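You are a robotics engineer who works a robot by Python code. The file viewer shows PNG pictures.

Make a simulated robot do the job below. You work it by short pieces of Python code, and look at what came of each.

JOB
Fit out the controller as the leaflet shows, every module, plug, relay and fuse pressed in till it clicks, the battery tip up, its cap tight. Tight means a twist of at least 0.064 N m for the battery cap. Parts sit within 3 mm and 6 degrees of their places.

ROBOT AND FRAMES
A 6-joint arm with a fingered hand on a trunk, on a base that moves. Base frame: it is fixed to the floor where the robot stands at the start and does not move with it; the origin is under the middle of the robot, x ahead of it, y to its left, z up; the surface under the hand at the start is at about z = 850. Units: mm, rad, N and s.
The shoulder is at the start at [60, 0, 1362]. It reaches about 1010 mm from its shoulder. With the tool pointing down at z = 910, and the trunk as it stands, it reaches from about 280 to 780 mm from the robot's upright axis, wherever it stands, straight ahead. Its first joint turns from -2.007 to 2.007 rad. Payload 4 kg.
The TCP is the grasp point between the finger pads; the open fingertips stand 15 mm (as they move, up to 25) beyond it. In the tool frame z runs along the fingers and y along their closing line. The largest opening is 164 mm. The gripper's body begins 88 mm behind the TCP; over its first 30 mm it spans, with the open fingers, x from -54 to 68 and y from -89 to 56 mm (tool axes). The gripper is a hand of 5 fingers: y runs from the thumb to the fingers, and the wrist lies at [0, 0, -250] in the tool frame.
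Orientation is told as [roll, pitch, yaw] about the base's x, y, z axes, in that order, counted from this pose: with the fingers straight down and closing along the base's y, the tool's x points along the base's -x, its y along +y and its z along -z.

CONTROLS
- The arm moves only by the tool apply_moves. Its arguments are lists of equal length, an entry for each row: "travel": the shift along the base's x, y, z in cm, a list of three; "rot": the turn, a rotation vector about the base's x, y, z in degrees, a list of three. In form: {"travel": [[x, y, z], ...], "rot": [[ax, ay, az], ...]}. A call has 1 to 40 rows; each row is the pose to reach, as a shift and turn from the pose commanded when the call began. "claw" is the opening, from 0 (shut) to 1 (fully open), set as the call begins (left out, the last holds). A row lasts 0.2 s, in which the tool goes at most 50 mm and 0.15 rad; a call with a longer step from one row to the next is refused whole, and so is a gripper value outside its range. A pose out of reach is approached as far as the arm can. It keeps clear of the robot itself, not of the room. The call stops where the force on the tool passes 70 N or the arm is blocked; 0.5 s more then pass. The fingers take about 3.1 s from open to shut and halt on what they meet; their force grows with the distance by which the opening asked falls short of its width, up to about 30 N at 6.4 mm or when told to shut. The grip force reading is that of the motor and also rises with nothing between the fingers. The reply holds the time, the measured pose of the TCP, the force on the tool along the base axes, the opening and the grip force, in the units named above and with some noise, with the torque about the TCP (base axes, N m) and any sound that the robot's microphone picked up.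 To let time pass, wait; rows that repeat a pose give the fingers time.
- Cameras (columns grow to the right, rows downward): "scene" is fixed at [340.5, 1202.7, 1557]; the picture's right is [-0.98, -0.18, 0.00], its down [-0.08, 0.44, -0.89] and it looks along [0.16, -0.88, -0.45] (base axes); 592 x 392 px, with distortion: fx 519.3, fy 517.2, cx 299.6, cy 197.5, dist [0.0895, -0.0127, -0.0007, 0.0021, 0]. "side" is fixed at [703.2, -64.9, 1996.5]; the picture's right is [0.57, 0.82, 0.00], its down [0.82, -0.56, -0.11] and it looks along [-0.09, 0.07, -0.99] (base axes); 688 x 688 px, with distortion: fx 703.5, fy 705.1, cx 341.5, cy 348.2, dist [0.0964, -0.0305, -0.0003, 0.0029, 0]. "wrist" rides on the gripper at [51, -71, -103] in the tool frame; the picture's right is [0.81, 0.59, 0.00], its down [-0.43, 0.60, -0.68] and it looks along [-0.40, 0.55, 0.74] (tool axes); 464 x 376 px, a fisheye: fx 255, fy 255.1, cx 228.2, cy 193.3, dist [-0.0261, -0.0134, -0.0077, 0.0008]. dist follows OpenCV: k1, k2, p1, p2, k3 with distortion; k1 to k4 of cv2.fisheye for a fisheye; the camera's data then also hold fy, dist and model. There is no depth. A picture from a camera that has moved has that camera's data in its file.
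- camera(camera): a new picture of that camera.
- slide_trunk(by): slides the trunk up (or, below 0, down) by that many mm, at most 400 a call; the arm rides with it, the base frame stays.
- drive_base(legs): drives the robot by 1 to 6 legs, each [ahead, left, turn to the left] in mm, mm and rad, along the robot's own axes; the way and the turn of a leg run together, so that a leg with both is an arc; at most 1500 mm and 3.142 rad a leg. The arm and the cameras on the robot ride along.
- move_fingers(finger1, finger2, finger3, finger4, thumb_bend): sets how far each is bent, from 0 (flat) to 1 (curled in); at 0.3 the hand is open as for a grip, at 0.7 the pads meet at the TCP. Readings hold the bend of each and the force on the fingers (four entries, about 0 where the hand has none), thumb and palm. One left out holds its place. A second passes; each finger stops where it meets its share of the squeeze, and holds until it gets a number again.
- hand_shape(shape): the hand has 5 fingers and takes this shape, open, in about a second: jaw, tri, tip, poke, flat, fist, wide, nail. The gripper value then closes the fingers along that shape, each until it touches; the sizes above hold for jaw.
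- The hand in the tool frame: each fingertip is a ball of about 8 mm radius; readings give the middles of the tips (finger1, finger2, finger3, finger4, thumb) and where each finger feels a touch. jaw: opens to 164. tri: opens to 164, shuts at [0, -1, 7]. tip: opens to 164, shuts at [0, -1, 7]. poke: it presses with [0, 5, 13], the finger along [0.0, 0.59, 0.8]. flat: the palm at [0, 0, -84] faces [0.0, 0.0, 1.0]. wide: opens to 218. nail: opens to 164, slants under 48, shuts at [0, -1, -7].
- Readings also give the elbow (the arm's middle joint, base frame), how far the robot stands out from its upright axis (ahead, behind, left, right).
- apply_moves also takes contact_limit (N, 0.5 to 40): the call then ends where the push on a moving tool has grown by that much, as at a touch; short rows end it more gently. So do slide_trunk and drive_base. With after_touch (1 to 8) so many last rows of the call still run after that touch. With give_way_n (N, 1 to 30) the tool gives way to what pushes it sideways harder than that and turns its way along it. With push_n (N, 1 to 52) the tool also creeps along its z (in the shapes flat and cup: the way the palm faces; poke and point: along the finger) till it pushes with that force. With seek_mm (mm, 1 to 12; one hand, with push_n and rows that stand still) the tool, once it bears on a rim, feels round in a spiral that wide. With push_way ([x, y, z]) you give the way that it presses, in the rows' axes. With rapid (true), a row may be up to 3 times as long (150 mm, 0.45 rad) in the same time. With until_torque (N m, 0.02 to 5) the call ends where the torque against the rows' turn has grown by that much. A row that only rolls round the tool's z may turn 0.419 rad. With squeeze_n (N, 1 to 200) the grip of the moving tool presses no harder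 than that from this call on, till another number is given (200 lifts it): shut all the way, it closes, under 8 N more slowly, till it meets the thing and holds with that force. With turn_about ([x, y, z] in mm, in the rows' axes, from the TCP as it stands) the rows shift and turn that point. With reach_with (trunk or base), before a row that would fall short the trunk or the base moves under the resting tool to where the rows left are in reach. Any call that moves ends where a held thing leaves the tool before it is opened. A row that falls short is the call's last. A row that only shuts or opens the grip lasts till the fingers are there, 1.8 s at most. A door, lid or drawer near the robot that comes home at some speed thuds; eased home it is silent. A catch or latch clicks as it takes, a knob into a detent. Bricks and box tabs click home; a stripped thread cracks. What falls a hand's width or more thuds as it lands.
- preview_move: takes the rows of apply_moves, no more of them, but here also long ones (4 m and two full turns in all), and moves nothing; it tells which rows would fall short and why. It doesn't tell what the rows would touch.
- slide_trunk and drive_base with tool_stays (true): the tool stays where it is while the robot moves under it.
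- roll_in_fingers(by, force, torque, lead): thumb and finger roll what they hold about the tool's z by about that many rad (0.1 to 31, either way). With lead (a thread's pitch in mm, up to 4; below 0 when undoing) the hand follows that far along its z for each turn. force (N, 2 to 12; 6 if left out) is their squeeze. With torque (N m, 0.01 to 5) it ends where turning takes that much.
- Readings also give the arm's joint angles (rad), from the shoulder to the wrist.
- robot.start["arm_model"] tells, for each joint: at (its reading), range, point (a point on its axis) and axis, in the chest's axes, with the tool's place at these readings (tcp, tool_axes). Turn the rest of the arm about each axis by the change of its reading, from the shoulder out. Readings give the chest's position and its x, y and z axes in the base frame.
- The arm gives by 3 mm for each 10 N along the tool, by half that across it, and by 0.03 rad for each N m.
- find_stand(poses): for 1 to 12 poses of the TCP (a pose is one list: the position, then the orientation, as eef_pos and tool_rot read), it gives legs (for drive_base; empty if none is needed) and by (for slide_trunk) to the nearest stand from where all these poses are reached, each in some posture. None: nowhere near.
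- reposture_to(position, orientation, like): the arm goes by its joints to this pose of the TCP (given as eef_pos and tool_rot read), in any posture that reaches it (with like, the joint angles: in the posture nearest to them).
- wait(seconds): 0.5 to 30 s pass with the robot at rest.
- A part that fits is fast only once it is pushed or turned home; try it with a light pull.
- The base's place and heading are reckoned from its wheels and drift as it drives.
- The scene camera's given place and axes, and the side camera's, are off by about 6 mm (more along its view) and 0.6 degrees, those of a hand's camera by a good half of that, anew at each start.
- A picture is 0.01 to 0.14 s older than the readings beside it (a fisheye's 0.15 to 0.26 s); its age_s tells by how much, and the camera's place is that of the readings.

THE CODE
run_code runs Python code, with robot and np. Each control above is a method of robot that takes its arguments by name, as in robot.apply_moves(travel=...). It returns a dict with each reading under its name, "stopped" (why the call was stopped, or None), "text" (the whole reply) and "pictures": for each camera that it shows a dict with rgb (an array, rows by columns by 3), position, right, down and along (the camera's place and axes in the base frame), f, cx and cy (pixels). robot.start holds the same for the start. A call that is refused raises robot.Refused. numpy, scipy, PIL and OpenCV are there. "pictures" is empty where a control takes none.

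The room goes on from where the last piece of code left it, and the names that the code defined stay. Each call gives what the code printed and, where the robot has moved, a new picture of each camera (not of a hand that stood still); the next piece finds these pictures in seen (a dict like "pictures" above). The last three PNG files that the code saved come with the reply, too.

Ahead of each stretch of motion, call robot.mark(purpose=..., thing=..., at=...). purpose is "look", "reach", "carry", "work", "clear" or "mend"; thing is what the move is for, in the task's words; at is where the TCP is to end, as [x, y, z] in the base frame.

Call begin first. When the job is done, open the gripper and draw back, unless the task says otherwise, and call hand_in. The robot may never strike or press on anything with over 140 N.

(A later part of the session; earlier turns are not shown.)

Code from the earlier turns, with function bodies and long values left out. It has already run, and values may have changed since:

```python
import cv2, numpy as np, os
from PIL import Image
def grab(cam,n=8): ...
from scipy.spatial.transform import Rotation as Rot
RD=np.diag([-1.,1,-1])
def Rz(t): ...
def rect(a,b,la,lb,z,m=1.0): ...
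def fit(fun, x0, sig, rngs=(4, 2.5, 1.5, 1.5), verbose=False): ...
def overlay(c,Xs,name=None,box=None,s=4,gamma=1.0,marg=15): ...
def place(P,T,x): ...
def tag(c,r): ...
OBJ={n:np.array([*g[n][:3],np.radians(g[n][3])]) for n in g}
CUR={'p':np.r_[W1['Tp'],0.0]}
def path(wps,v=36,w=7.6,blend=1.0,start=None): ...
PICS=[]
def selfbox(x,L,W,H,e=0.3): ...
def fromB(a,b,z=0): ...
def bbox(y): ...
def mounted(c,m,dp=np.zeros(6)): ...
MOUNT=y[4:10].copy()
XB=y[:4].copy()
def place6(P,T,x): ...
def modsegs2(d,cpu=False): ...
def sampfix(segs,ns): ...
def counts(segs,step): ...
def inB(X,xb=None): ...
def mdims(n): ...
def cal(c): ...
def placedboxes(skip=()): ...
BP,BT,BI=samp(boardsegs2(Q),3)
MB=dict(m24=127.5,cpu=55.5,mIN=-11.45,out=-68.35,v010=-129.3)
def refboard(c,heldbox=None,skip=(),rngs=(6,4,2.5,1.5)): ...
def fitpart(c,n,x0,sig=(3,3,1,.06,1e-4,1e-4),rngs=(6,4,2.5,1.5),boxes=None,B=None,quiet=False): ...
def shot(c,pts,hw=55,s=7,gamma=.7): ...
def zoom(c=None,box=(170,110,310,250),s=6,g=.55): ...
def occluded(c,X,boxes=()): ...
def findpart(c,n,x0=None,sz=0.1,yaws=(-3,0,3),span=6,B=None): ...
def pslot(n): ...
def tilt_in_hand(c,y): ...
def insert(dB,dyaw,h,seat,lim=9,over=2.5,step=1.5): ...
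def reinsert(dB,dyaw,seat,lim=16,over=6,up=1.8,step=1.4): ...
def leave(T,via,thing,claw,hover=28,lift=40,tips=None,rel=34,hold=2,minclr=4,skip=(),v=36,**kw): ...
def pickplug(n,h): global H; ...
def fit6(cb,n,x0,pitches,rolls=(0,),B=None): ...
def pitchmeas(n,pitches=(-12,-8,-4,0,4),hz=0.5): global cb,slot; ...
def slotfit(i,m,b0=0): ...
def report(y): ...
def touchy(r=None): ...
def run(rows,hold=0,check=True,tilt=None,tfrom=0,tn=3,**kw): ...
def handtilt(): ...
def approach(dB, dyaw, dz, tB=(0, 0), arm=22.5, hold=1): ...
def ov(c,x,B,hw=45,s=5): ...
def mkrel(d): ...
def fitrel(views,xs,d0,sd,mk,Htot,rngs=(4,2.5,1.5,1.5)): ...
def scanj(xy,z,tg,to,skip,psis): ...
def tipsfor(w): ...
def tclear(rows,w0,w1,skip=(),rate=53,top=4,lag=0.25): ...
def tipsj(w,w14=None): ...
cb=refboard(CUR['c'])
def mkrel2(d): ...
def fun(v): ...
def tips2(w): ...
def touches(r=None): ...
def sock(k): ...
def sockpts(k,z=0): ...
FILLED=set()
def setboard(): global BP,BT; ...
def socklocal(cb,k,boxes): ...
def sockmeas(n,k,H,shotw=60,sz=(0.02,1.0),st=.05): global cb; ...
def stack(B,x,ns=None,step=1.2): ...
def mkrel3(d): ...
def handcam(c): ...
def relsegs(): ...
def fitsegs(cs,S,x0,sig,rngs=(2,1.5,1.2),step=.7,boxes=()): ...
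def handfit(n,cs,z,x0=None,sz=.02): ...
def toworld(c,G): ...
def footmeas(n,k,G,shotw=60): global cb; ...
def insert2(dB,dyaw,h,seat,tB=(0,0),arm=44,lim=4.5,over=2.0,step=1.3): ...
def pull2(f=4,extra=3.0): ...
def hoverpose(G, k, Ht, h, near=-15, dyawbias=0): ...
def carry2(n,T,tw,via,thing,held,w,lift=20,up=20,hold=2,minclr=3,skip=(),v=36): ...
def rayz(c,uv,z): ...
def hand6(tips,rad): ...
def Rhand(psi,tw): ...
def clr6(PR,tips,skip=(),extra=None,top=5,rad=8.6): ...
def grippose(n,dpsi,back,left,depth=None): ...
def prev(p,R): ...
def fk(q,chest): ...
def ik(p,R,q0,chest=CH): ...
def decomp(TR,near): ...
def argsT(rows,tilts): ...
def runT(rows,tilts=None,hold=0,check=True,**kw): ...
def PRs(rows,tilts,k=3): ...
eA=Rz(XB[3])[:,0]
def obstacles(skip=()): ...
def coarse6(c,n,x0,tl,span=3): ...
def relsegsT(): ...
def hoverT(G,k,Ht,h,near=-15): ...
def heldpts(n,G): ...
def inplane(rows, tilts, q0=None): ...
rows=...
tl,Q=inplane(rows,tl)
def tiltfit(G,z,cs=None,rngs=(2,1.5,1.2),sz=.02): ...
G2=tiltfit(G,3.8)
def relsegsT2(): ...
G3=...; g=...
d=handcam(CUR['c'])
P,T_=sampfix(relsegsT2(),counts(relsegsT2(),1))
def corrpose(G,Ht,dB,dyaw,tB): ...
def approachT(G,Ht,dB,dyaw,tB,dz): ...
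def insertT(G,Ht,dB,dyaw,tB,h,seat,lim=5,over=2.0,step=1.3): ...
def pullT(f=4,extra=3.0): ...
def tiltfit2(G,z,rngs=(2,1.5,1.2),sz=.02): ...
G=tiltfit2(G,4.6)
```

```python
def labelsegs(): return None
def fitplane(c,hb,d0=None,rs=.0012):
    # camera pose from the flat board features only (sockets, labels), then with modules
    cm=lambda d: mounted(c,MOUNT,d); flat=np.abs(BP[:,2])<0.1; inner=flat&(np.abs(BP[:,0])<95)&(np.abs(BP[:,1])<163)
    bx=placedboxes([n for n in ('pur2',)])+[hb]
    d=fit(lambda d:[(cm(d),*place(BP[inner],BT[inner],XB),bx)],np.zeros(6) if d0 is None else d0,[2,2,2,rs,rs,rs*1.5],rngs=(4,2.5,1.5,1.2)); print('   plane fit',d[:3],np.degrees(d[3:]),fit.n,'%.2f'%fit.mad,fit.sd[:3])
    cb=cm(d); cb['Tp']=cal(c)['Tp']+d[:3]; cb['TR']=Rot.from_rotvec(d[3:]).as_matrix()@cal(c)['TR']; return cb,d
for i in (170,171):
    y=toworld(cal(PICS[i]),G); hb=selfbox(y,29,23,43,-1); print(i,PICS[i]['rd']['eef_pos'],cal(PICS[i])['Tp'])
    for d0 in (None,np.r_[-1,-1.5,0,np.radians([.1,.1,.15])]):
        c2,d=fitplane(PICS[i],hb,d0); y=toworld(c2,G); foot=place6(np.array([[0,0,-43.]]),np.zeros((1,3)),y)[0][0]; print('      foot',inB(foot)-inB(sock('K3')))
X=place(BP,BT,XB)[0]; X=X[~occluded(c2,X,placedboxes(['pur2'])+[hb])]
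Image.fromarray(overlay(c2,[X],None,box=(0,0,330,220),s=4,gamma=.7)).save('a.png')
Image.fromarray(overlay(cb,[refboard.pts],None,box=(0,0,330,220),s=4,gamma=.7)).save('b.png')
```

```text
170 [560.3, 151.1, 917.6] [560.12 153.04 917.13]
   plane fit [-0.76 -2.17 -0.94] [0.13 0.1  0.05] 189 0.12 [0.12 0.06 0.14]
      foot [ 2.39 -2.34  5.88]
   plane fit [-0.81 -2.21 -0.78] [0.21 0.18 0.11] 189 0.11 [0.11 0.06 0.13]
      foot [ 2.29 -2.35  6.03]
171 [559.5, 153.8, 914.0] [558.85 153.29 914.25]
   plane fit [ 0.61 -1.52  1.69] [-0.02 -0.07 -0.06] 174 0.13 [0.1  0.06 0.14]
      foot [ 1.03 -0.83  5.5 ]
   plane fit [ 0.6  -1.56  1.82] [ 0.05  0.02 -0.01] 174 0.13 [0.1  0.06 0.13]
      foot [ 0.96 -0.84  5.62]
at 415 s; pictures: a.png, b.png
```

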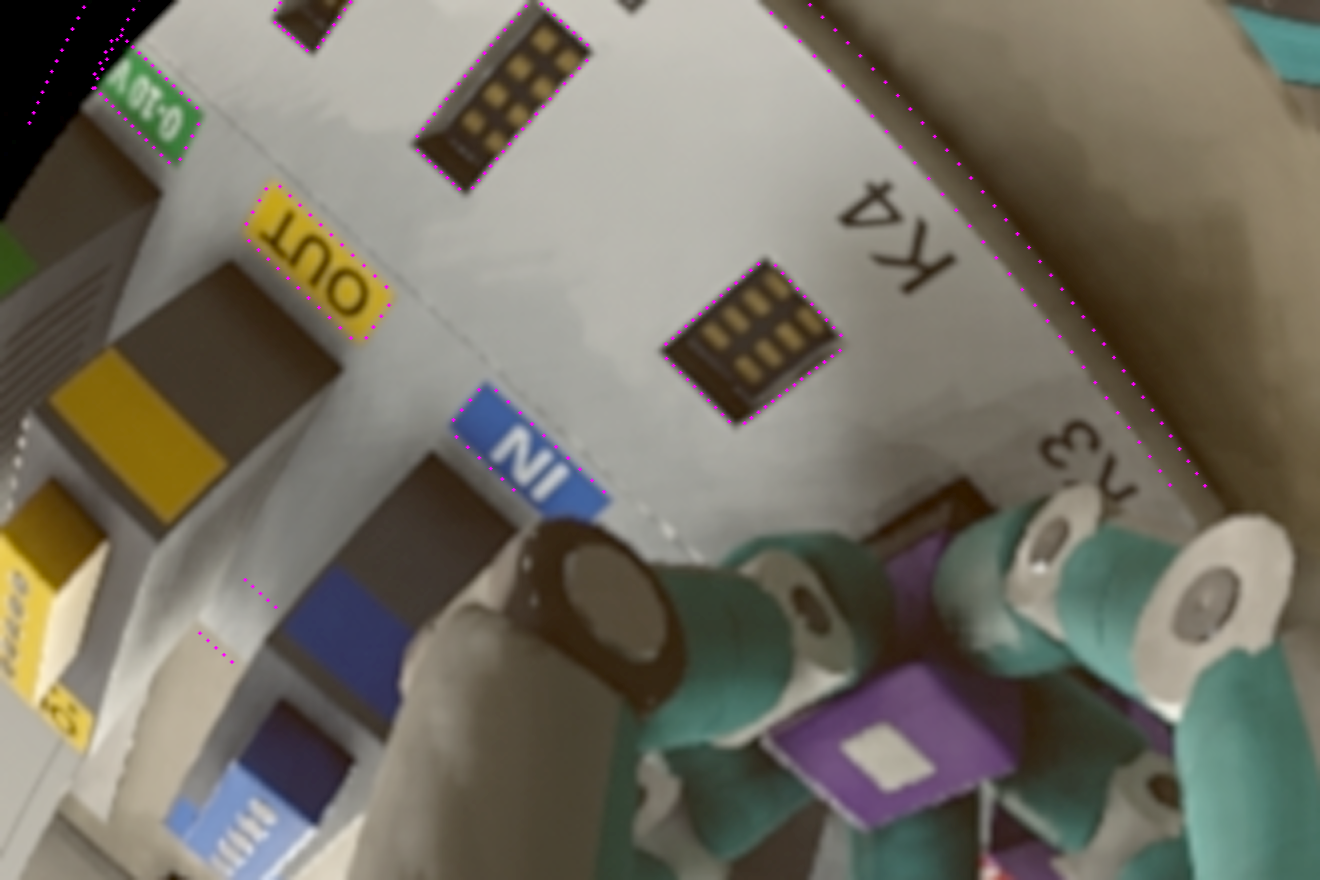

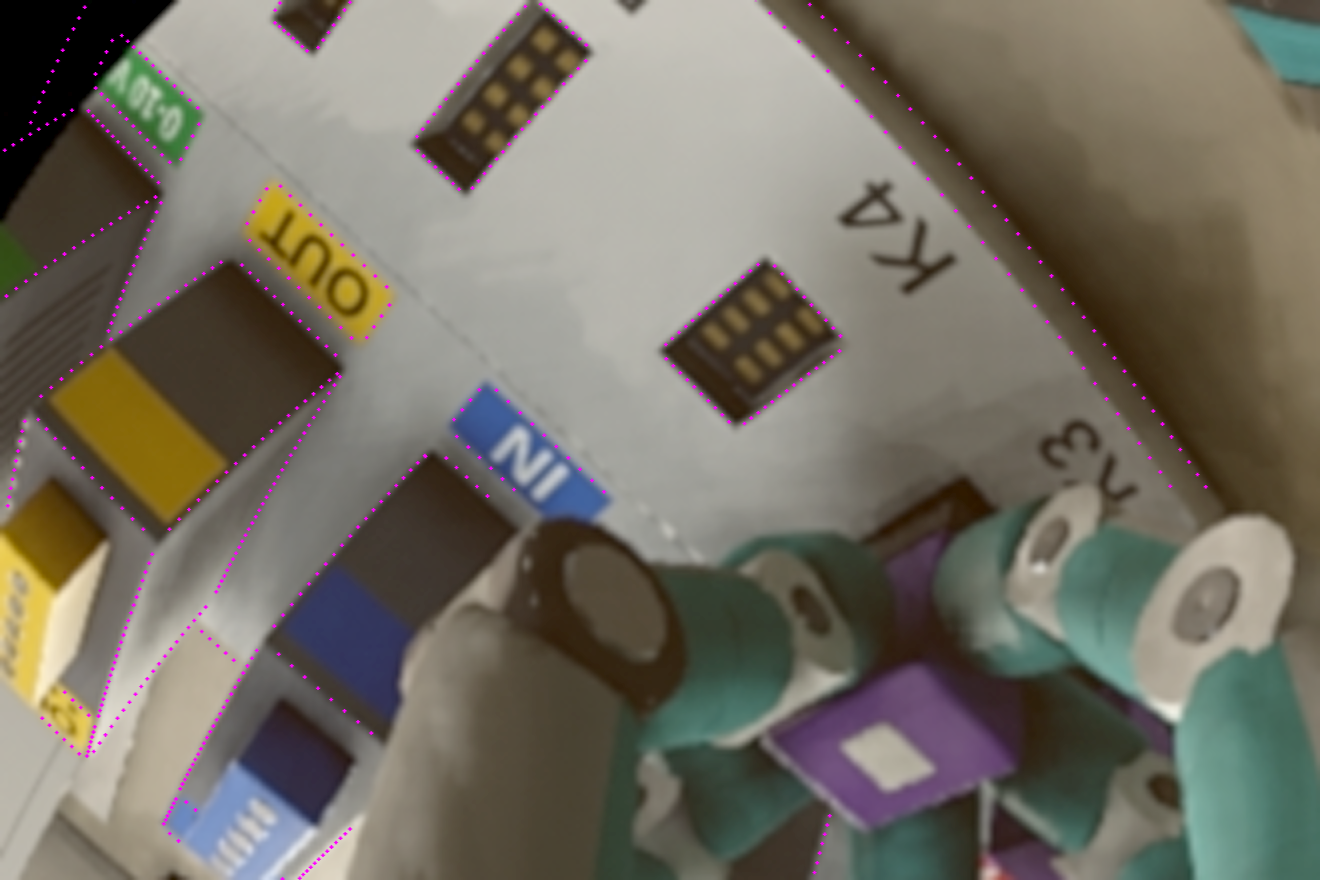

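```python
def freefit(c):
    hb=selfbox(toworld(cal(c),G),29,23,43,-1); cm=lambda d: mounted(c,MOUNT,d)
    def extra(cc):
        out=[]
        for m_ in MB:
            d=mdims(m_); S=modsegs2(d,m_=='cpu'); P,T=sampfix(S,counts(S,2.5)); out.append((cc,*place(P,T,OBJ[m_]),placedboxes([m_,'pur2'])+[hb,selfbox(OBJ[m_],*d[:3])]))
        return out
    d=fit(lambda d:[(cm(d),*place(BP,BT,XB),placedboxes(['pur2'])+[hb,bbox(XB)])]+extra(cm(d)),np.zeros(6),[3,3,3,.02,.02,.02],rngs=(5,3,2,1.5)); print(d[:3],np.degrees(d[3:]),fit.n,'%.2f'%fit.mad)
    cb=cm(d); cb['Tp']=cal(c)['Tp']+d[:3]; cb['TR']=Rot.from_rotvec(d[3:]).as_matrix()@cal(c)['TR']; y=toworld(cb,G); foot=place6(np.array([[0,0,-43.]]),np.zeros((1,3)),y)[0][0]; print('      foot',inB(foot)-inB(sock('K3')),np.degrees(Rz(-XB[3])@np.r_[y[4:],0]))
freefit(PICS[170]); freefit(PICS[171]); print(PICS[171]['age_s'],PICS[170]['age_s'])
c3=tag(grab('wrist',6),CUR['c']['rd']); print(c3['age_s'],np.abs(c3['f32']-PICS[171]['f32']).mean(),c3['Tp']); freefit(c3)
rp=CUR['c']['rd']['pictures']['wrist']; print(rp['age_s'],np.abs(rp['rgb']-c3['f32']).mean())
```

```text
[-0.97 -2.25 -0.51] [0.34 0.34 0.23] 634 0.18
      foot [ 2.03 -2.37  6.29] [-0.65 -2.42  0.  ]
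[ 0.16 -1.41  1.24] [-0.19 -0.64  0.02] 607 0.18
      foot [ 0.96 -0.85  5.07] [ 0.06 -1.34  0.  ]
0.226 0.226
0.226 6.7236285 [558.85 153.29 914.25]
[ 0.15 -1.41  1.24] [-0.19 -0.65  0.02] 605 0.17
      foot [ 0.95 -0.85  5.07] [ 0.06 -1.34  0.  ]
Traceback (most recent call last):
  File "code235", line 12, in <module>
    rp=CUR['c']['rd']['pictures']['wrist']; print(rp['age_s'],np.abs(rp['rgb']-c3['f32']).mean())
       ~~~~~~~~~~~~~~~~~~~~~~~~~~^^^^^^^^^
KeyError: 'wrist'
at 415 s; pictures: none, as the robot has not moved
```

```python
r=insertT(G,43,(0,0),0,(0,0),3.0,7.4,lim=5)
G=tiltfit2(G,4.6); m=footmeas('pur2','K3',G)
```

```text
t 417.6 pos [560.5, 153.9, 907.6] rot [ -1.49  -9.28 -18.33] F [2.2, 1.0, -1.1] T [0.09, -0.04, 0.01] w 22.9 gf 22.1 ff [21.1, 17.9, 15.8, 20.5, 23.9, 0.1] stopped stopped in row 9: the force on the tool changed by as much as was asked; the commanded pose now lies on the row's line, as far along as the tool got
   > touch: [[13.7, -6.4, 6.9], [9.0, 8.1, 6.0], [-10.0, 9.4, 7.4], [-14.8, -6.7, 5.2], [-0.1, -12.3, 6.3]]
   > joints allow a turn about the tool's z of: [4.189, -1.745]
   > stopped in row 9: the force on the tool changed by as much as was asked; the commanded pose now lies on the row's line, as far along as the tool got
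   cam-derived [559.24 152.44 908.11 -18.38] tilt [-4.57 -8.38] pic 172
   psi -18.52 tilt [-4.58 -8.38] q [-0.271, 1.18, 0.0, 2.232, 0.29, -0.407, -1.251]
   sunk 6.1 of 10.4 no sound
   in hand [ 2.13 -3.15  4.6 ] [ 3.86  2.75 12.74] mad 0.18 [[-0.31, -2.62, -6.19], [-7.35, -1.11, -37.29]]
   board fit: cam shift [-0.11 -0.24 -0.39] [0.31 0.2  0.24] n 570 mad 0.16
   socket local [-0.17 -0.05] -0.04 mad 0.10 73
      {'foot': array([-2.86,  0.49, -2.72]), 'top': array([-0.21, -0.62, 40.18]), 'dyaw': np.float64(0.7178134283278723), 'tB': array([1.49, 3.54])} 
      touch [-0.55 -1.78 -1.05 -2.62 28.5  21.05]
at 418 s; pictures: scene, wrist, side, a.png
```

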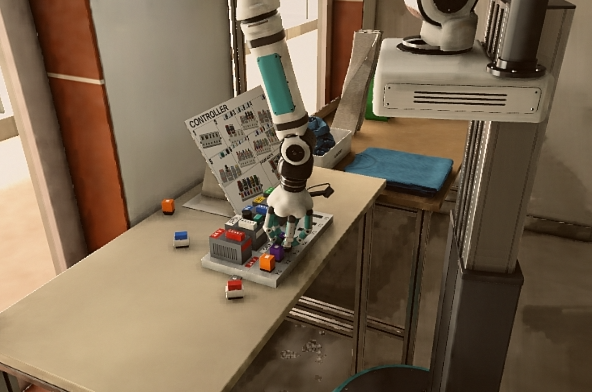

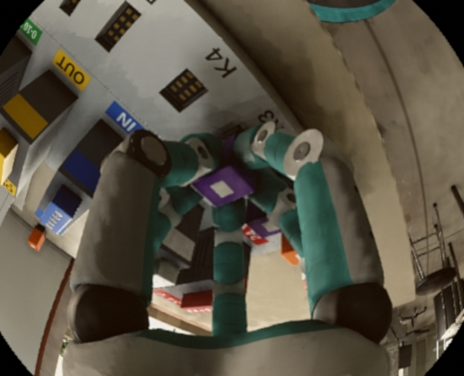

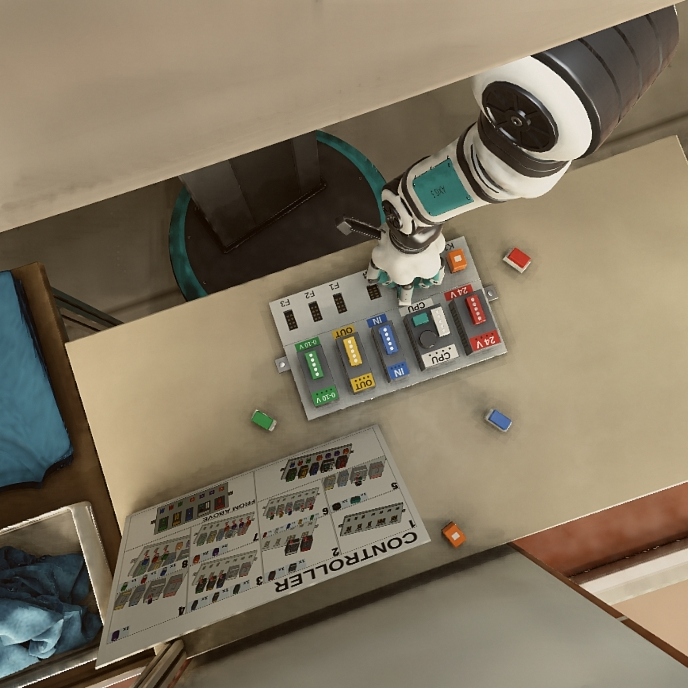

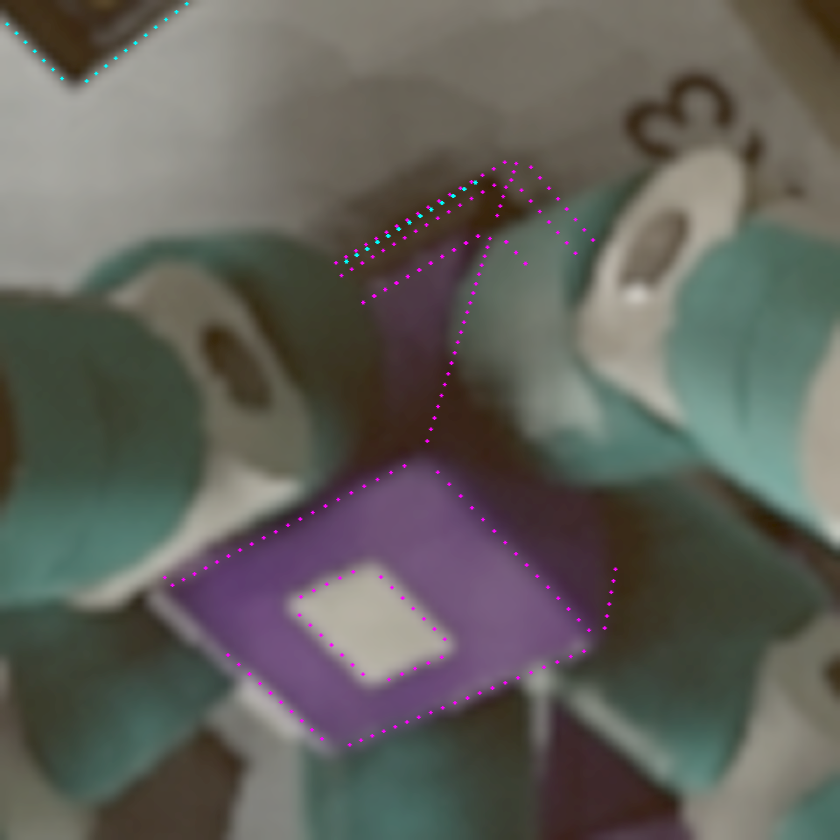

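```python
G=g.copy()
r=insertT(G,43,(0.4,0.4),0,(0,0),0,4.6,lim=21,over=8,step=1.6)
if 'snap' in r['text']:
    r=pullT()
G=tiltfit2(G,5.0,rngs=(1.5,1.2,1.2),sz=1); m=footmeas('pur2','K3',G)
```

```text
t 419.6 pos [559.8, 155.5, 899.2] rot [ -1.49  -9.4  -18.33] F [0.1, -1.0, 17.4] T [0.04, -0.1, 0.1] w 23.1 gf 21.7 ff [22.0, 22.6, 19.2, 21.4, 22.2, 0.1] stopped None
   > touch: [[13.9, -5.2, 7.2], [7.7, 9.1, 5.9], [-10.1, 9.8, 7.0], [-15.5, -6.2, 4.5], [-0.9, -12.9, 5.1]]
   > joints allow a turn about the tool's z of: [4.189, -1.745]
   > heard: snap
   cam-derived [558.97 153.14 900.93 -18.21] tilt [-4.47 -8.44] pic 173
   psi -18.35 tilt [-4.48 -8.44] q [-0.272, 1.203, 0.0, 2.215, 0.288, -0.414, -1.25]
   sunk 7.2 of 4.6 SNAP
t 420.7 pos [559.7, 155.4, 899.7] rot [ -1.6   -9.28 -18.33] F [2.7, -2.4, -1.1] T [0.03, -0.11, 0.08] w 23.2 gf 22.3 ff [20.6, 21.3, 18.1, 21.2, 20.8, 0.0] stopped stopped in row 3: the force on the tool changed by as much as was asked; the commanded pose now lies on the row's line, as far along as the tool got
   > touch: [[14.4, -4.6, 7.4], [8.2, 9.2, 6.0], [-8.7, 9.0, 5.9], [-14.8, -6.0, 4.2], [0.8, -12.4, 6.2]]
   > joints allow a turn about the tool's z of: [4.189, -1.745]
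   > stopped in row 3: the force on the tool changed by as much as was asked; the commanded pose now lies on the row's line, as far along as the tool got
   cam-derived [558.64 154.04 901.66 -18.18] tilt [-4.55 -8.37] pic 174
   psi -18.32 tilt [-4.56 -8.36] q [-0.274, 1.199, 0.0, 2.218, 0.291, -0.412, -1.25]
   rose 0.73 Fz -1.1
   in hand [ 2.35 -2.56  4.75] [ 3.66  4.   11.87] mad 0.14 [[0.05, -1.79, -6.17], [-6.49, 0.42, -37.22]]
   board fit: cam shift [-0.03 -1.99 -0.46] [0.23 0.18 0.05] n 545 mad 0.17
   socket local [-0.15 -0.02] -0.03 mad 0.08 64
      {'foot': array([-2.42,  1.61, -9.07]), 'top': array([-0.46, -0.34, 33.84]), 'dyaw': np.float64(0.6376898710912116), 'tB': array([2.6 , 2.61])} 
      touch [-0.2  -1.65 -0.9  -2.7  29.2  21.5 ]
at 421 s; pictures: scene, wrist, side, a.png
```

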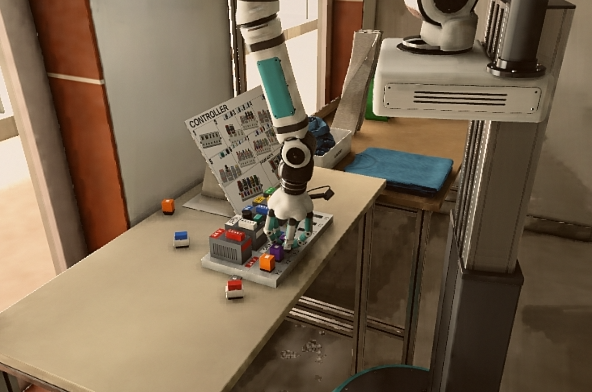

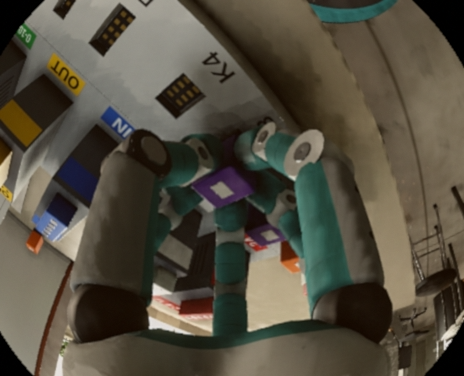

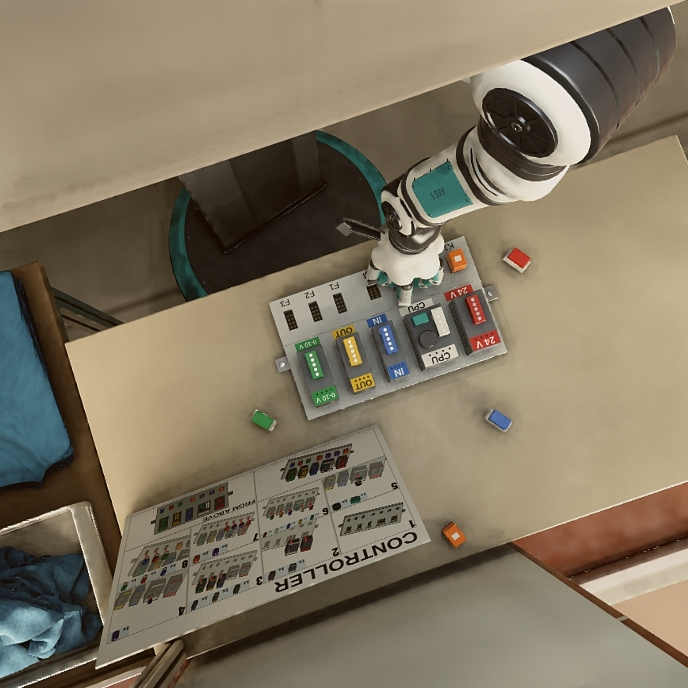

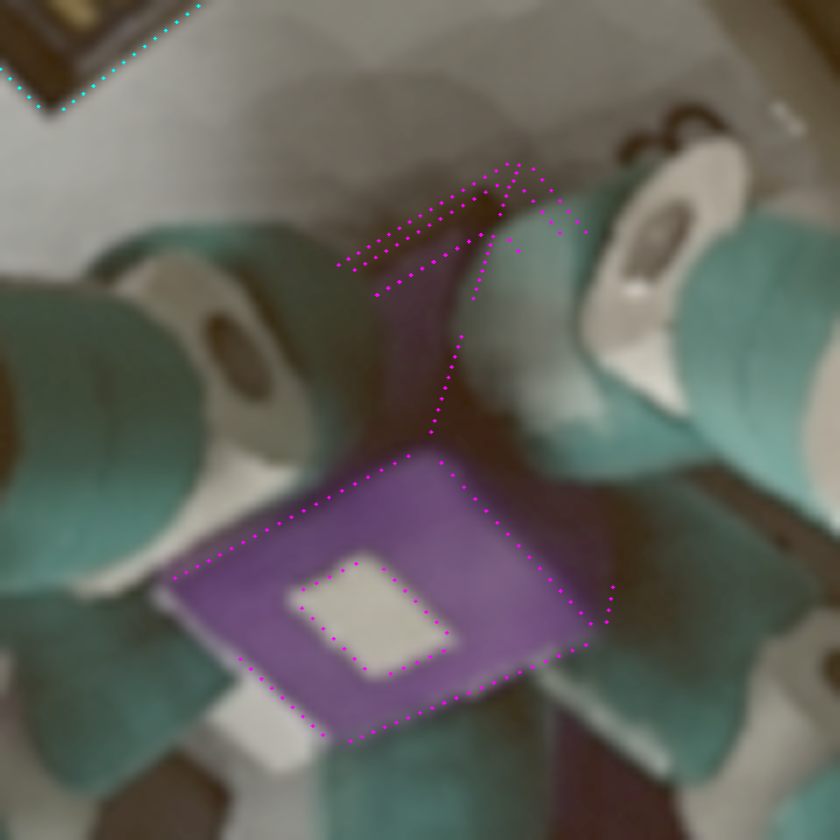

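```python
OBJ['pur2']=np.r_[sock('K3')+[0,0,35.4],XB[3]]; FILLED.add('K3'); setboard()
ys=[findpart(cal(PICS[i]),'or2',span=4,yaws=(-2,0,2)) for i in (165,166,169)]
OBJ['or2']=np.r_[np.mean([y[:2] for y in ys],0),893,np.mean([y[3] for y in ys])]; print(OBJ['or2'],inB(OBJ['or2']))
def leaveT(T,tw,via,thing,claw,lift=36,shift=(0,0),v=38,minclr=2,skip=(),hold=2,up=18):
    p=CUR['p']; sh=np.r_[Rz(XB[3])@np.r_[shift,0],0]; p0=p+sh+[0,0,0.6,0]
    rows=np.vstack([p+sh*.3+[0,0,0.3,0],p0,path([p0+[0,0,lift,0]]+via+[T+[0,0,up,0],T],start=p0,v=v)]); n=len(rows)
    s=np.clip((np.arange(n)-3)/(n-7),0,1)[:,None]; tl=CUR['t']+(tw-CUR['t'])*s; tl2,Q=inplane(rows,tl); tl2[:4]=tl[:4]; tl2[-2:]=tl[-2:]
    P=PRs(rows,tl2); k=int(np.argmax([q[0][2]-p[2]>14 for q in P])); cl=clr6(P[k:],tipsj(claw),skip=['bat','neck',*skip],top=5); print(n,cl); print('   q5',Q[:,4].round(2),'\n   q6',Q[:,5].round(2))
    if cl[0][1][0]<minclr: print('NOT MOVED'); return None
    robot.mark(purpose='reach',thing=thing,at=[float(v) for v in T[:3]])
    return runT(rows,tl2,hold=hold,claw=claw/164)
pg,Rg,psi,tw=grippose('or2',0,9,2); print(clr6([(pg,Rg)],tipsj(35),top=3))
Hv=np.r_[pg+[0,0,28]-eA*2.5,psi]
via=[np.r_[fromB(-35,44)[:2],980,-16],np.r_[fromB(110,45)[:2],985,-8],np.r_[fromB(290,22)[:2],965,0]]
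r=leaveT(Hv,tw,via,'orange relay for K4',35,shift=(0,-1.5))
if r is not None:
    c=cal(CUR['c']); y=findpart(c,'or2',span=4,yaws=(-3,0,3)); print(clr6([(c['Tp'],c['TR'])],r['fingertips'],top=3))
    Image.fromarray(shot(c,[fitpart.pts],hw=60,s=7)).save('a.png')
```

```text
or2 [930.18  -9.45 893.18] [4.45 0.   0.  ] mad 0.28 243 | hand [ 11.16 -66.7   24.89  18.28] | board [336.73 -11.63  20.69]
   or2 [927.46 -10.41 892.91] [ 3.71  0.   -0.  ] mad 0.22 272 | hand [  7.97 -66.75  -4.79  17.49] | board [334.35 -13.27  20.42]
   or2 [930.95 -10.15 893.07] [ 2.19  0.   -0.  ] mad 0.24 282 | hand [ 27.09 -65.75  87.1   15.95] | board [337.65 -12.11  20.58]
[929.53 -10.   893.     0.06] [336.25 -12.34  20.51]
[('or2', (1.7, 'f1', 0)), ('wall', (4.1, 'f4', 0)), ('leaflet', (16.4, 'wr', 0))]
17 [('leaflet', (-26.0, 'cam', 34)), ('pur2', (2.6, 'f1', 0)), ('pur1', (4.8, 'f2', 0)), ('wall', (6.6, 'f4', 41)), ('or2', (12.7, 'f2', 41))]
   q5 [ 0.29  0.29  0.3   0.32  0.3   0.13 -0.   -0.01  0.01  0.   -0.05 -0.16 -0.2  -0.16 -0.13 -0.11 -0.11] 
   q6 [-0.41 -0.41 -0.4  -0.37 -0.29 -0.2  -0.12 -0.04  0.03  0.1   0.18  0.25  0.34  0.41  0.47  0.5   0.51]
NOT MOVED
at 421 s; pictures: none, as the robot has not moved
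```

```python
via=[np.r_[fromB(-35,48)[:2],980,-16],np.r_[fromB(110,62)[:2],985,-11],np.r_[fromB(270,68)[:2],945,-4],np.r_[fromB(322,52)[:2],932,0]]
r=leaveT(Hv,tw,via,'orange relay for K4',35,shift=(0,-1.5),up=5,v=34)
if r is not None:
    c=cal(CUR['c']); y=findpart(c,'or2',span=4,yaws=(-3,0,3)); print(clr6([(c['Tp'],c['TR'])],r['fingertips'],top=3))
    Image.fromarray(shot(c,[fitpart.pts],hw=60,s=7)).save('a.png')
```

```text
19 [('leaflet', (-0.2, 'cam', 40)), ('pur2', (2.5, 'f1', 0)), ('pur1', (3.6, 'f2', 0)), ('wall', (6.6, 'f4', 47)), ('or2', (12.7, 'f2', 47))]
   q5 [ 0.29  0.29  0.29  0.32  0.31  0.16  0.   -0.    0.03  0.   -0.   -0.11 -0.21 -0.22 -0.18 -0.14 -0.13 -0.11 -0.11] 
   q6 [-0.41 -0.41 -0.4  -0.37 -0.3  -0.22 -0.14 -0.06  0.01  0.08  0.14  0.21  0.28  0.36  0.43  0.49  0.51  0.51  0.51]
NOT MOVED
at 421 s; pictures: none, as the robot has not moved
```

```python
via=[np.r_[fromB(-35,48)[:2],980,-16],np.r_[fromB(110,66)[:2],985,-12],np.r_[fromB(275,84)[:2],945,-6],np.r_[fromB(328,68)[:2],930,-1]]
r=leaveT(Hv,tw,via,'orange relay for K4',35,shift=(0,-1.5),up=4,v=34)
if r is not None:
    c=cal(CUR['c']); y=findpart(c,'or2',span=4,yaws=(-3,0,3)); print(clr6([(c['Tp'],c['TR'])],r['fingertips'],top=3))
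    Image.fromarray(shot(c,[fitpart.pts],hw=60,s=7)).save('a.png')
```

```text
20 [('pur2', (2.4, 'f1', 0)), ('pur1', (3.3, 'f2', 0)), ('leaflet', (6.6, 'cam', 43)), ('wall', (6.6, 'f4', 50)), ('or2', (12.7, 'f2', 50))]
   q5 [ 0.29  0.29  0.29  0.32  0.32  0.18  0.01 -0.    0.11  0.    0.   -0.1  -0.21 -0.24 -0.19 -0.16 -0.13 -0.12 -0.11 -0.11] 
   q6 [-0.41 -0.41 -0.4  -0.37 -0.31 -0.22 -0.14 -0.07  0.    0.07  0.13  0.2   0.27  0.35  0.42  0.5   0.53  0.52  0.51  0.51]
t 426.1 pos [925.5, -5.8, 919.4] rot [-4.58 -7.85  3.78] F [0.8, -0.4, 0.1] T [-0.05, 0.0, 0.02] w 34.4 gf 0.0 ff [0.1, 0.1, 0.0, 0.0, 0.0, 0.1] stopped None
   > mean force: [-0.16, 0.17, -0.01]
   > joints allow a turn about the tool's z of: [4.712, -1.222]
   cam-derived [923.72  -6.71 920.14   3.82] tilt [-4.07 -8.22] pic 175
   psi 3.50 tilt [-4.09 -8.21] q [0.14, 1.435, 0.0, 1.052, -0.105, 0.503, -1.682]
   or2 [927.12 -11.54 893.04] [ 5.25 -0.   -0.  ] mad 0.12 108 | hand [ 0.7  -2.84 27.59  1.43] | board [334.32 -14.46  20.55]
[('wall', (8.6, 'f4', 0)), ('leaflet', (11.8, 'cam', 0)), ('or2', (13.4, 'f2', 0))]
at 426 s; pictures: scene, wrist, side, a.png
```

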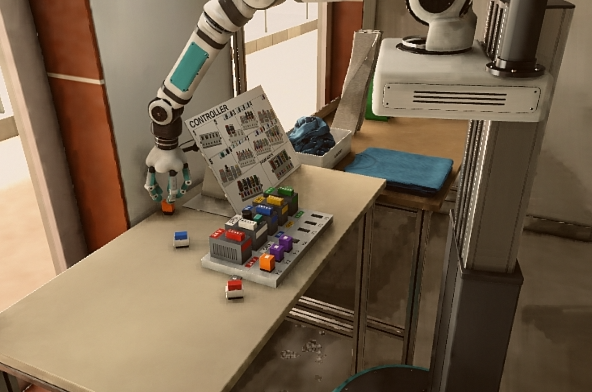

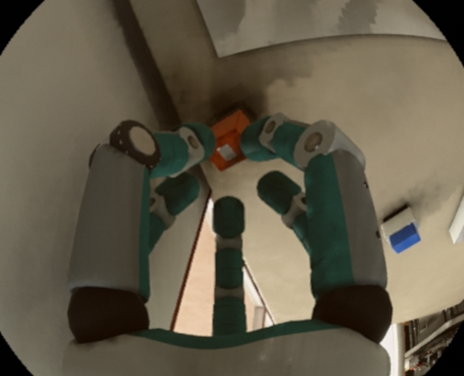

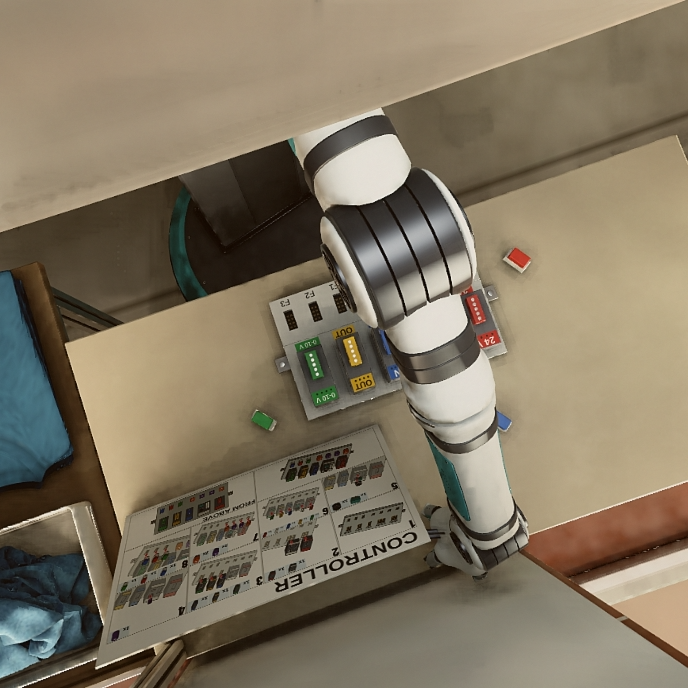

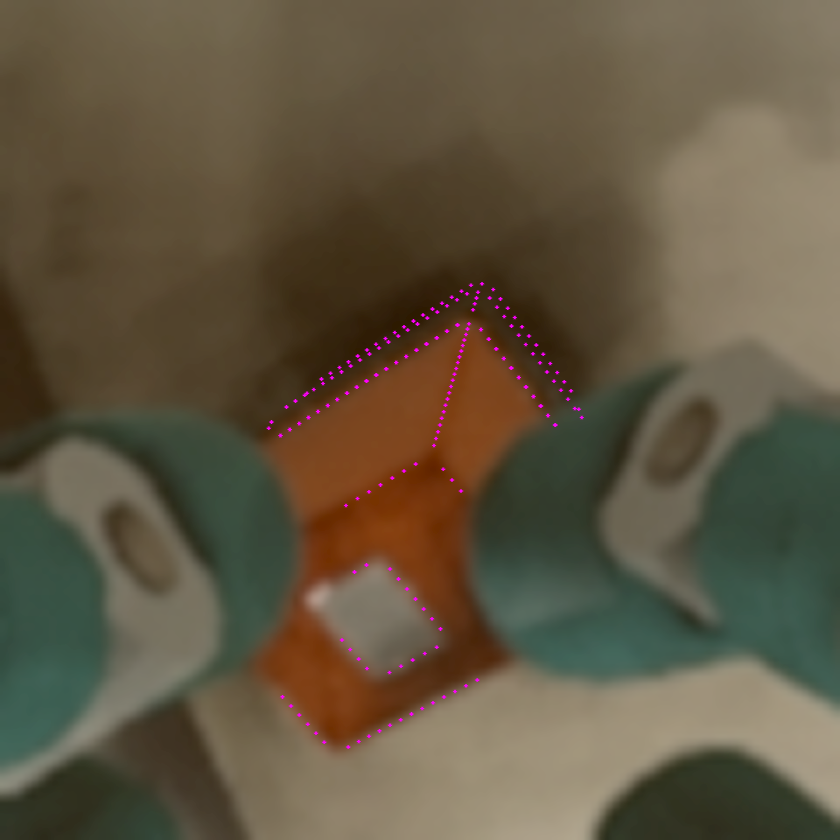

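```python
OBJ['or2']=y[:4].copy()
tgt=OBJ['or2'][:3]-[0,0,4.2+21.6*np.tan(np.radians(9))]-c['TR']@np.array([0.0,-2.1,6.3]); d=tgt-c['Tp']; print(d,clr6([(c['Tp']+d*k,c['TR']) for k in (0.7,.85,1)],tipsj(35),top=3))
p=CUR['p']; rows=path([p+np.r_[d[:2],d[2]*0.3,0.6],p+np.r_[d,0.6]],v=7)
r=runT(rows,contact_limit=4,hold=1)
c=cal(CUR['c']); y=findpart(c,'or2',sz=1.5,span=3,yaws=(0,))
Image.fromarray(shot(c,[fitpart.pts],hw=60,s=7,gamma=.5)).save('a.png')
tipsW=np.array(r['fingertips'])@c['TR'].T+c['Tp']; print((tipsW-y[:3])@Rz(y[3]))
```

```text
[  2.39  -2.3  -28.67] [('or2', (1.3, 'f4', 1)), ('wall', (6.0, 'f4', 2)), ('leaflet', (13.1, 'wr', 2))]
t 428.0 pos [929.9, -8.8, 889.8] rot [-4.7  -7.96  4.3 ] F [0.0, -0.2, 0.2] T [-0.02, -0.01, -0.04] w 34.4 gf 0.2 ff [0.1, 0.0, 0.0, 0.1, 0.0, 0.0] stopped None
   > joints allow a turn about the tool's z of: [4.712, -1.222]
   cam-derived [928.73  -9.65 891.26   4.26] tilt [-3.96 -8.21] pic 176
   psi 3.95 tilt [-3.99 -8.2 ] q [0.143, 1.532, 0.0, 0.937, -0.099, 0.52, -1.702]
   or2 [928.7  -11.1  893.67] [5.16 0.   0.  ] mad 0.13 125 | hand [-0.2  -1.63 -2.29  0.9 ] | board [335.73 -13.61  21.18]
[[-22.91  -7.11 -10.35]
 [-13.68  22.02 -13.21]
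 [ 16.75  21.13  -9.16]
 [ 25.03  -6.96  -5.08]
 [  0.76 -24.17  -7.5 ]]
at 428 s; pictures: scene, wrist, side, a.png
```

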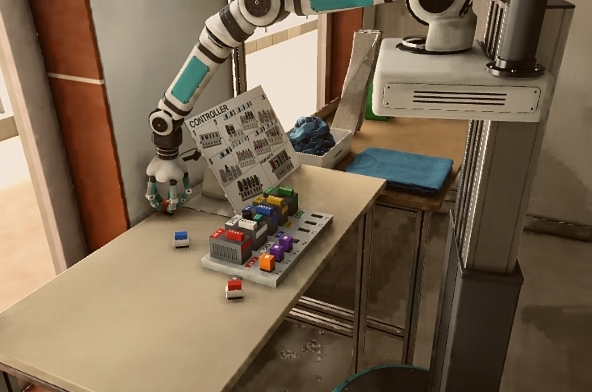

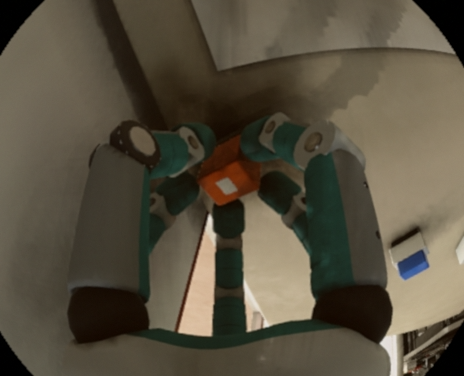

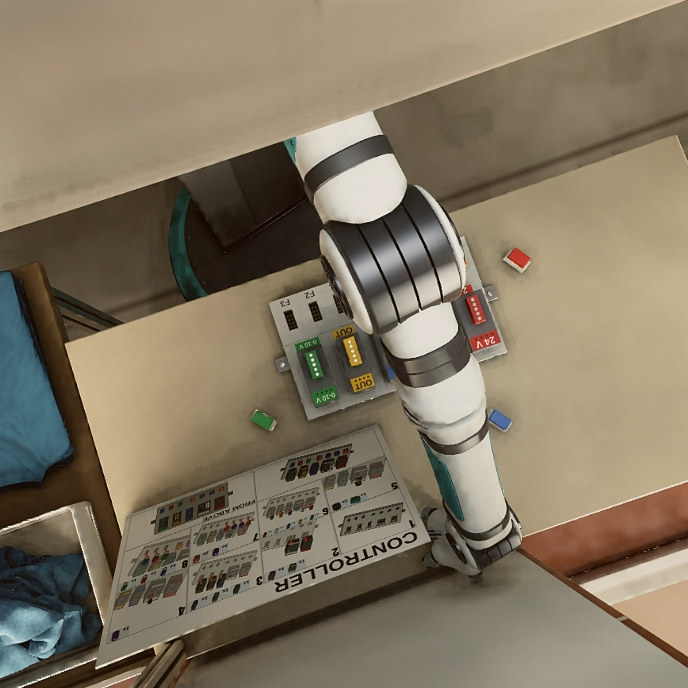

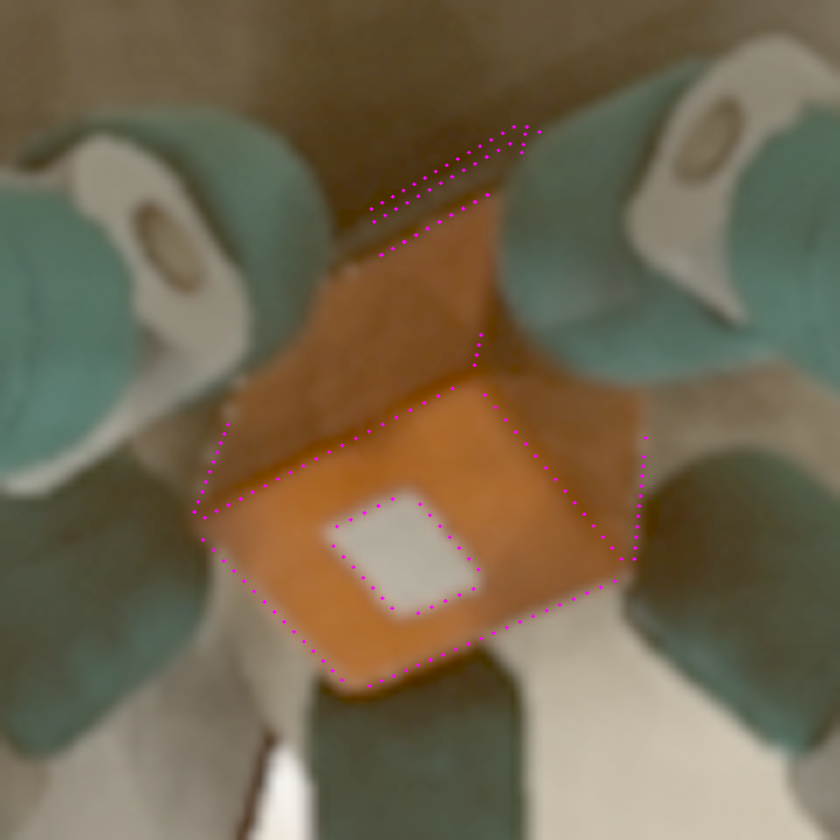

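```python
def Gof(c,y):
    R=(c['TR']@RD).T; Rp=R@Rot.from_rotvec([y[4],y[5],0]).as_matrix()@Rz(y[3]); up=Rp[:,2]; ax=np.cross([0,0,1],up); s=np.linalg.norm(ax); tv=ax/(s+1e-12)*np.arcsin(s); Ry=Rot.from_rotvec(-tv).as_matrix()@Rp
    return np.r_[R@(y[:3]-c['Tp']),np.arctan2(Ry[1,0],Ry[0,0]),tv[:2]]
G0=Gof(c,y); print(G0[:3],np.degrees(G0[3:]))
tg=[[19,-5,6.5],[9,13,6],[-9,14,6],[-19.5,-5.5,6],[0,-17.5,6]]
for dz,k in ((1.5,1),(1.5,.7),(0,.7),(-1,.7)):
    g_=G0.copy(); g_[2]+=dz; g_[4:]*=k; T,tw=hoverT(g_,'K4',43,-8.3); print(dz,k,T,tw,clr6([(T[:3],Rhand(T[3],tw))],tg,skip=['or2'],top=3))
print('K3 was',clr6([(cal(PICS[174])['Tp'],cal(PICS[174])['TR'])],PICS[174]['rd']['fingertips'],skip=['pur2'],top=2))
```

```text
[ 0.2  -1.63  2.29] [1.21 4.54 7.91]
1.5 1 [548.72 106.21 903.29 -16.31] [-6.58 -6.32] [('pur2', (0.4, 'f2', 0)), ('mIN', (12.8, 'f4', 0)), ('pblue', (13.1, 'f4', 0))]
1.5 0.7 [548.59 106.34 903.32 -16.31] [-4.61 -4.42] [('pur2', (0.8, 'f2', 0)), ('mIN', (10.8, 'f4', 0)), ('pblue', (10.9, 'f4', 0))]
0 0.7 [548.47 106.46 904.81 -16.31] [-4.61 -4.42] [('pur2', (1.4, 'f2', 0)), ('pblue', (11.4, 'f4', 0)), ('mIN', (11.7, 'f4', 0))]
-1 0.7 [548.4  106.54 905.8  -16.31] [-4.61 -4.42] [('pur2', (1.9, 'f2', 0)), ('pblue', (11.8, 'f4', 0)), ('mIN', (12.2, 'f4', 0))]
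K3 was [('pur1', (0.0, 'f3', 0)), ('board', (11.1, 'f1', 0))]
at 428 s; pictures: none, as the robot has not moved
```

```python
r=runT([CUR['p']]*3,check=False,claw=0.0); print(r['fingertips'],touches())
def relsegsT3():
    L,W,Hb=26.8/2,20.55/2,27.9; L2,W2=13.7,10.7
    return [((-L+2,W,0),(L-2,W,0)),((L,-W+2,0),(L,W-2,0)),((-L+2.5,-W,0),(L-6,-W,0)),((-L,-W+2,0),(-L,W-2,0)),((-L2+5,-W2,-Hb),(-L2+15,-W2,-Hb)),((-L2+.3,W2-.3,-2.5),(-L2+.3,W2-.3,-11))]+rect(0,0,8.2,10.05,1.0,1.0)
def tf3(G,z,c=None,rngs=(2,1.5,1.2),sz=.02,st=.05):
    g=fitsegs([c or CUR['c']],relsegsT3(),np.r_[G[:2],z,G[3:]],(2,2,sz,.05,st,st),rngs=rngs,step=.5); print('   in hand',g[:3],np.degrees(g[3:]),'mad %.2f'%fit.mad,place6(np.array([[0,0,-(g[2]+6.2)/np.cos(g[5])],[0,0,-43]]),np.zeros((2,3)),g)[0].round(2).tolist()); return g
gpre=tf3(G0,G0[2],PICS[176]); im0=fitsegs.im[0]
for z in (3.2,4.0,4.8): 
    g=tf3(G0+[0.3,-0.8,0,0,0,0],z)
    if z==4.0: G=g.copy(); im1=fitsegs.im[0]
Image.fromarray(np.hstack([im0,im1])).save('a.png'); Image.fromarray(zoom(CUR['c'],(183,100,283,210),s=8,g=.5)).save('b.png')
```

```text
t 429.4 pos [928.8, -7.9, 889.6] rot [-4.7  -7.96  4.3 ] F [-0.3, 0.4, 0.3] T [0.0, -0.01, 0.01] w 21.8 gf 21.8 ff [20.0, 15.6, 16.4, 19.6, 20.7, 0.0] stopped None
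   > mean force: [-0.16, 0.21, 0.03]
   > touch: [[14.0, -6.4, 7.1], [9.6, 10.0, 6.9], [-10.2, 9.8, 7.7], [-14.1, -5.7, 5.6], [0.2, -11.4, 5.1]]
   > joints allow a turn about the tool's z of: [4.712, -1.222]
   cam-derived [928.81  -9.69 891.06   4.31] tilt [-4.01 -8.18] pic 177
   psi 3.99 tilt [-4.03 -8.17] q [0.143, 1.532, 0.0, 0.937, -0.099, 0.52, -1.7]
[[19.0, -5.9, 7.5], [8.5, 15.1, 5.9], [-9.3, 15.7, 5.7], [-18.3, -5.9, 5.7], [0.4, -16.6, 5.6]] [-0.05 -0.75  0.35 -0.6  28.1  21.3 ]
   in hand [ 0.21 -1.65  2.28] [1.85 5.41 8.37] mad 0.12 [[-1.04, -0.84, -6.16], [-6.04, 2.39, -40.07]]
   in hand [ 0.25 -2.66  3.2 ] [0.47 4.92 6.91] mad 0.18 [[-0.89, -1.85, -6.17], [-4.92, 1.01, -39.33]]
   in hand [-0.16 -3.24  4.  ] [0.56 4.88 7.33] mad 0.16 [[-1.47, -2.37, -6.16], [-5.64, 0.4, -38.49]]
   in hand [-0.58 -3.82  4.8 ] [0.97 4.93 7.9 ] mad 0.18 [[-2.11, -2.87, -6.16], [-6.48, -0.14, -37.64]]
at 429 s; pictures: scene, wrist, side, a.png, b.png
```

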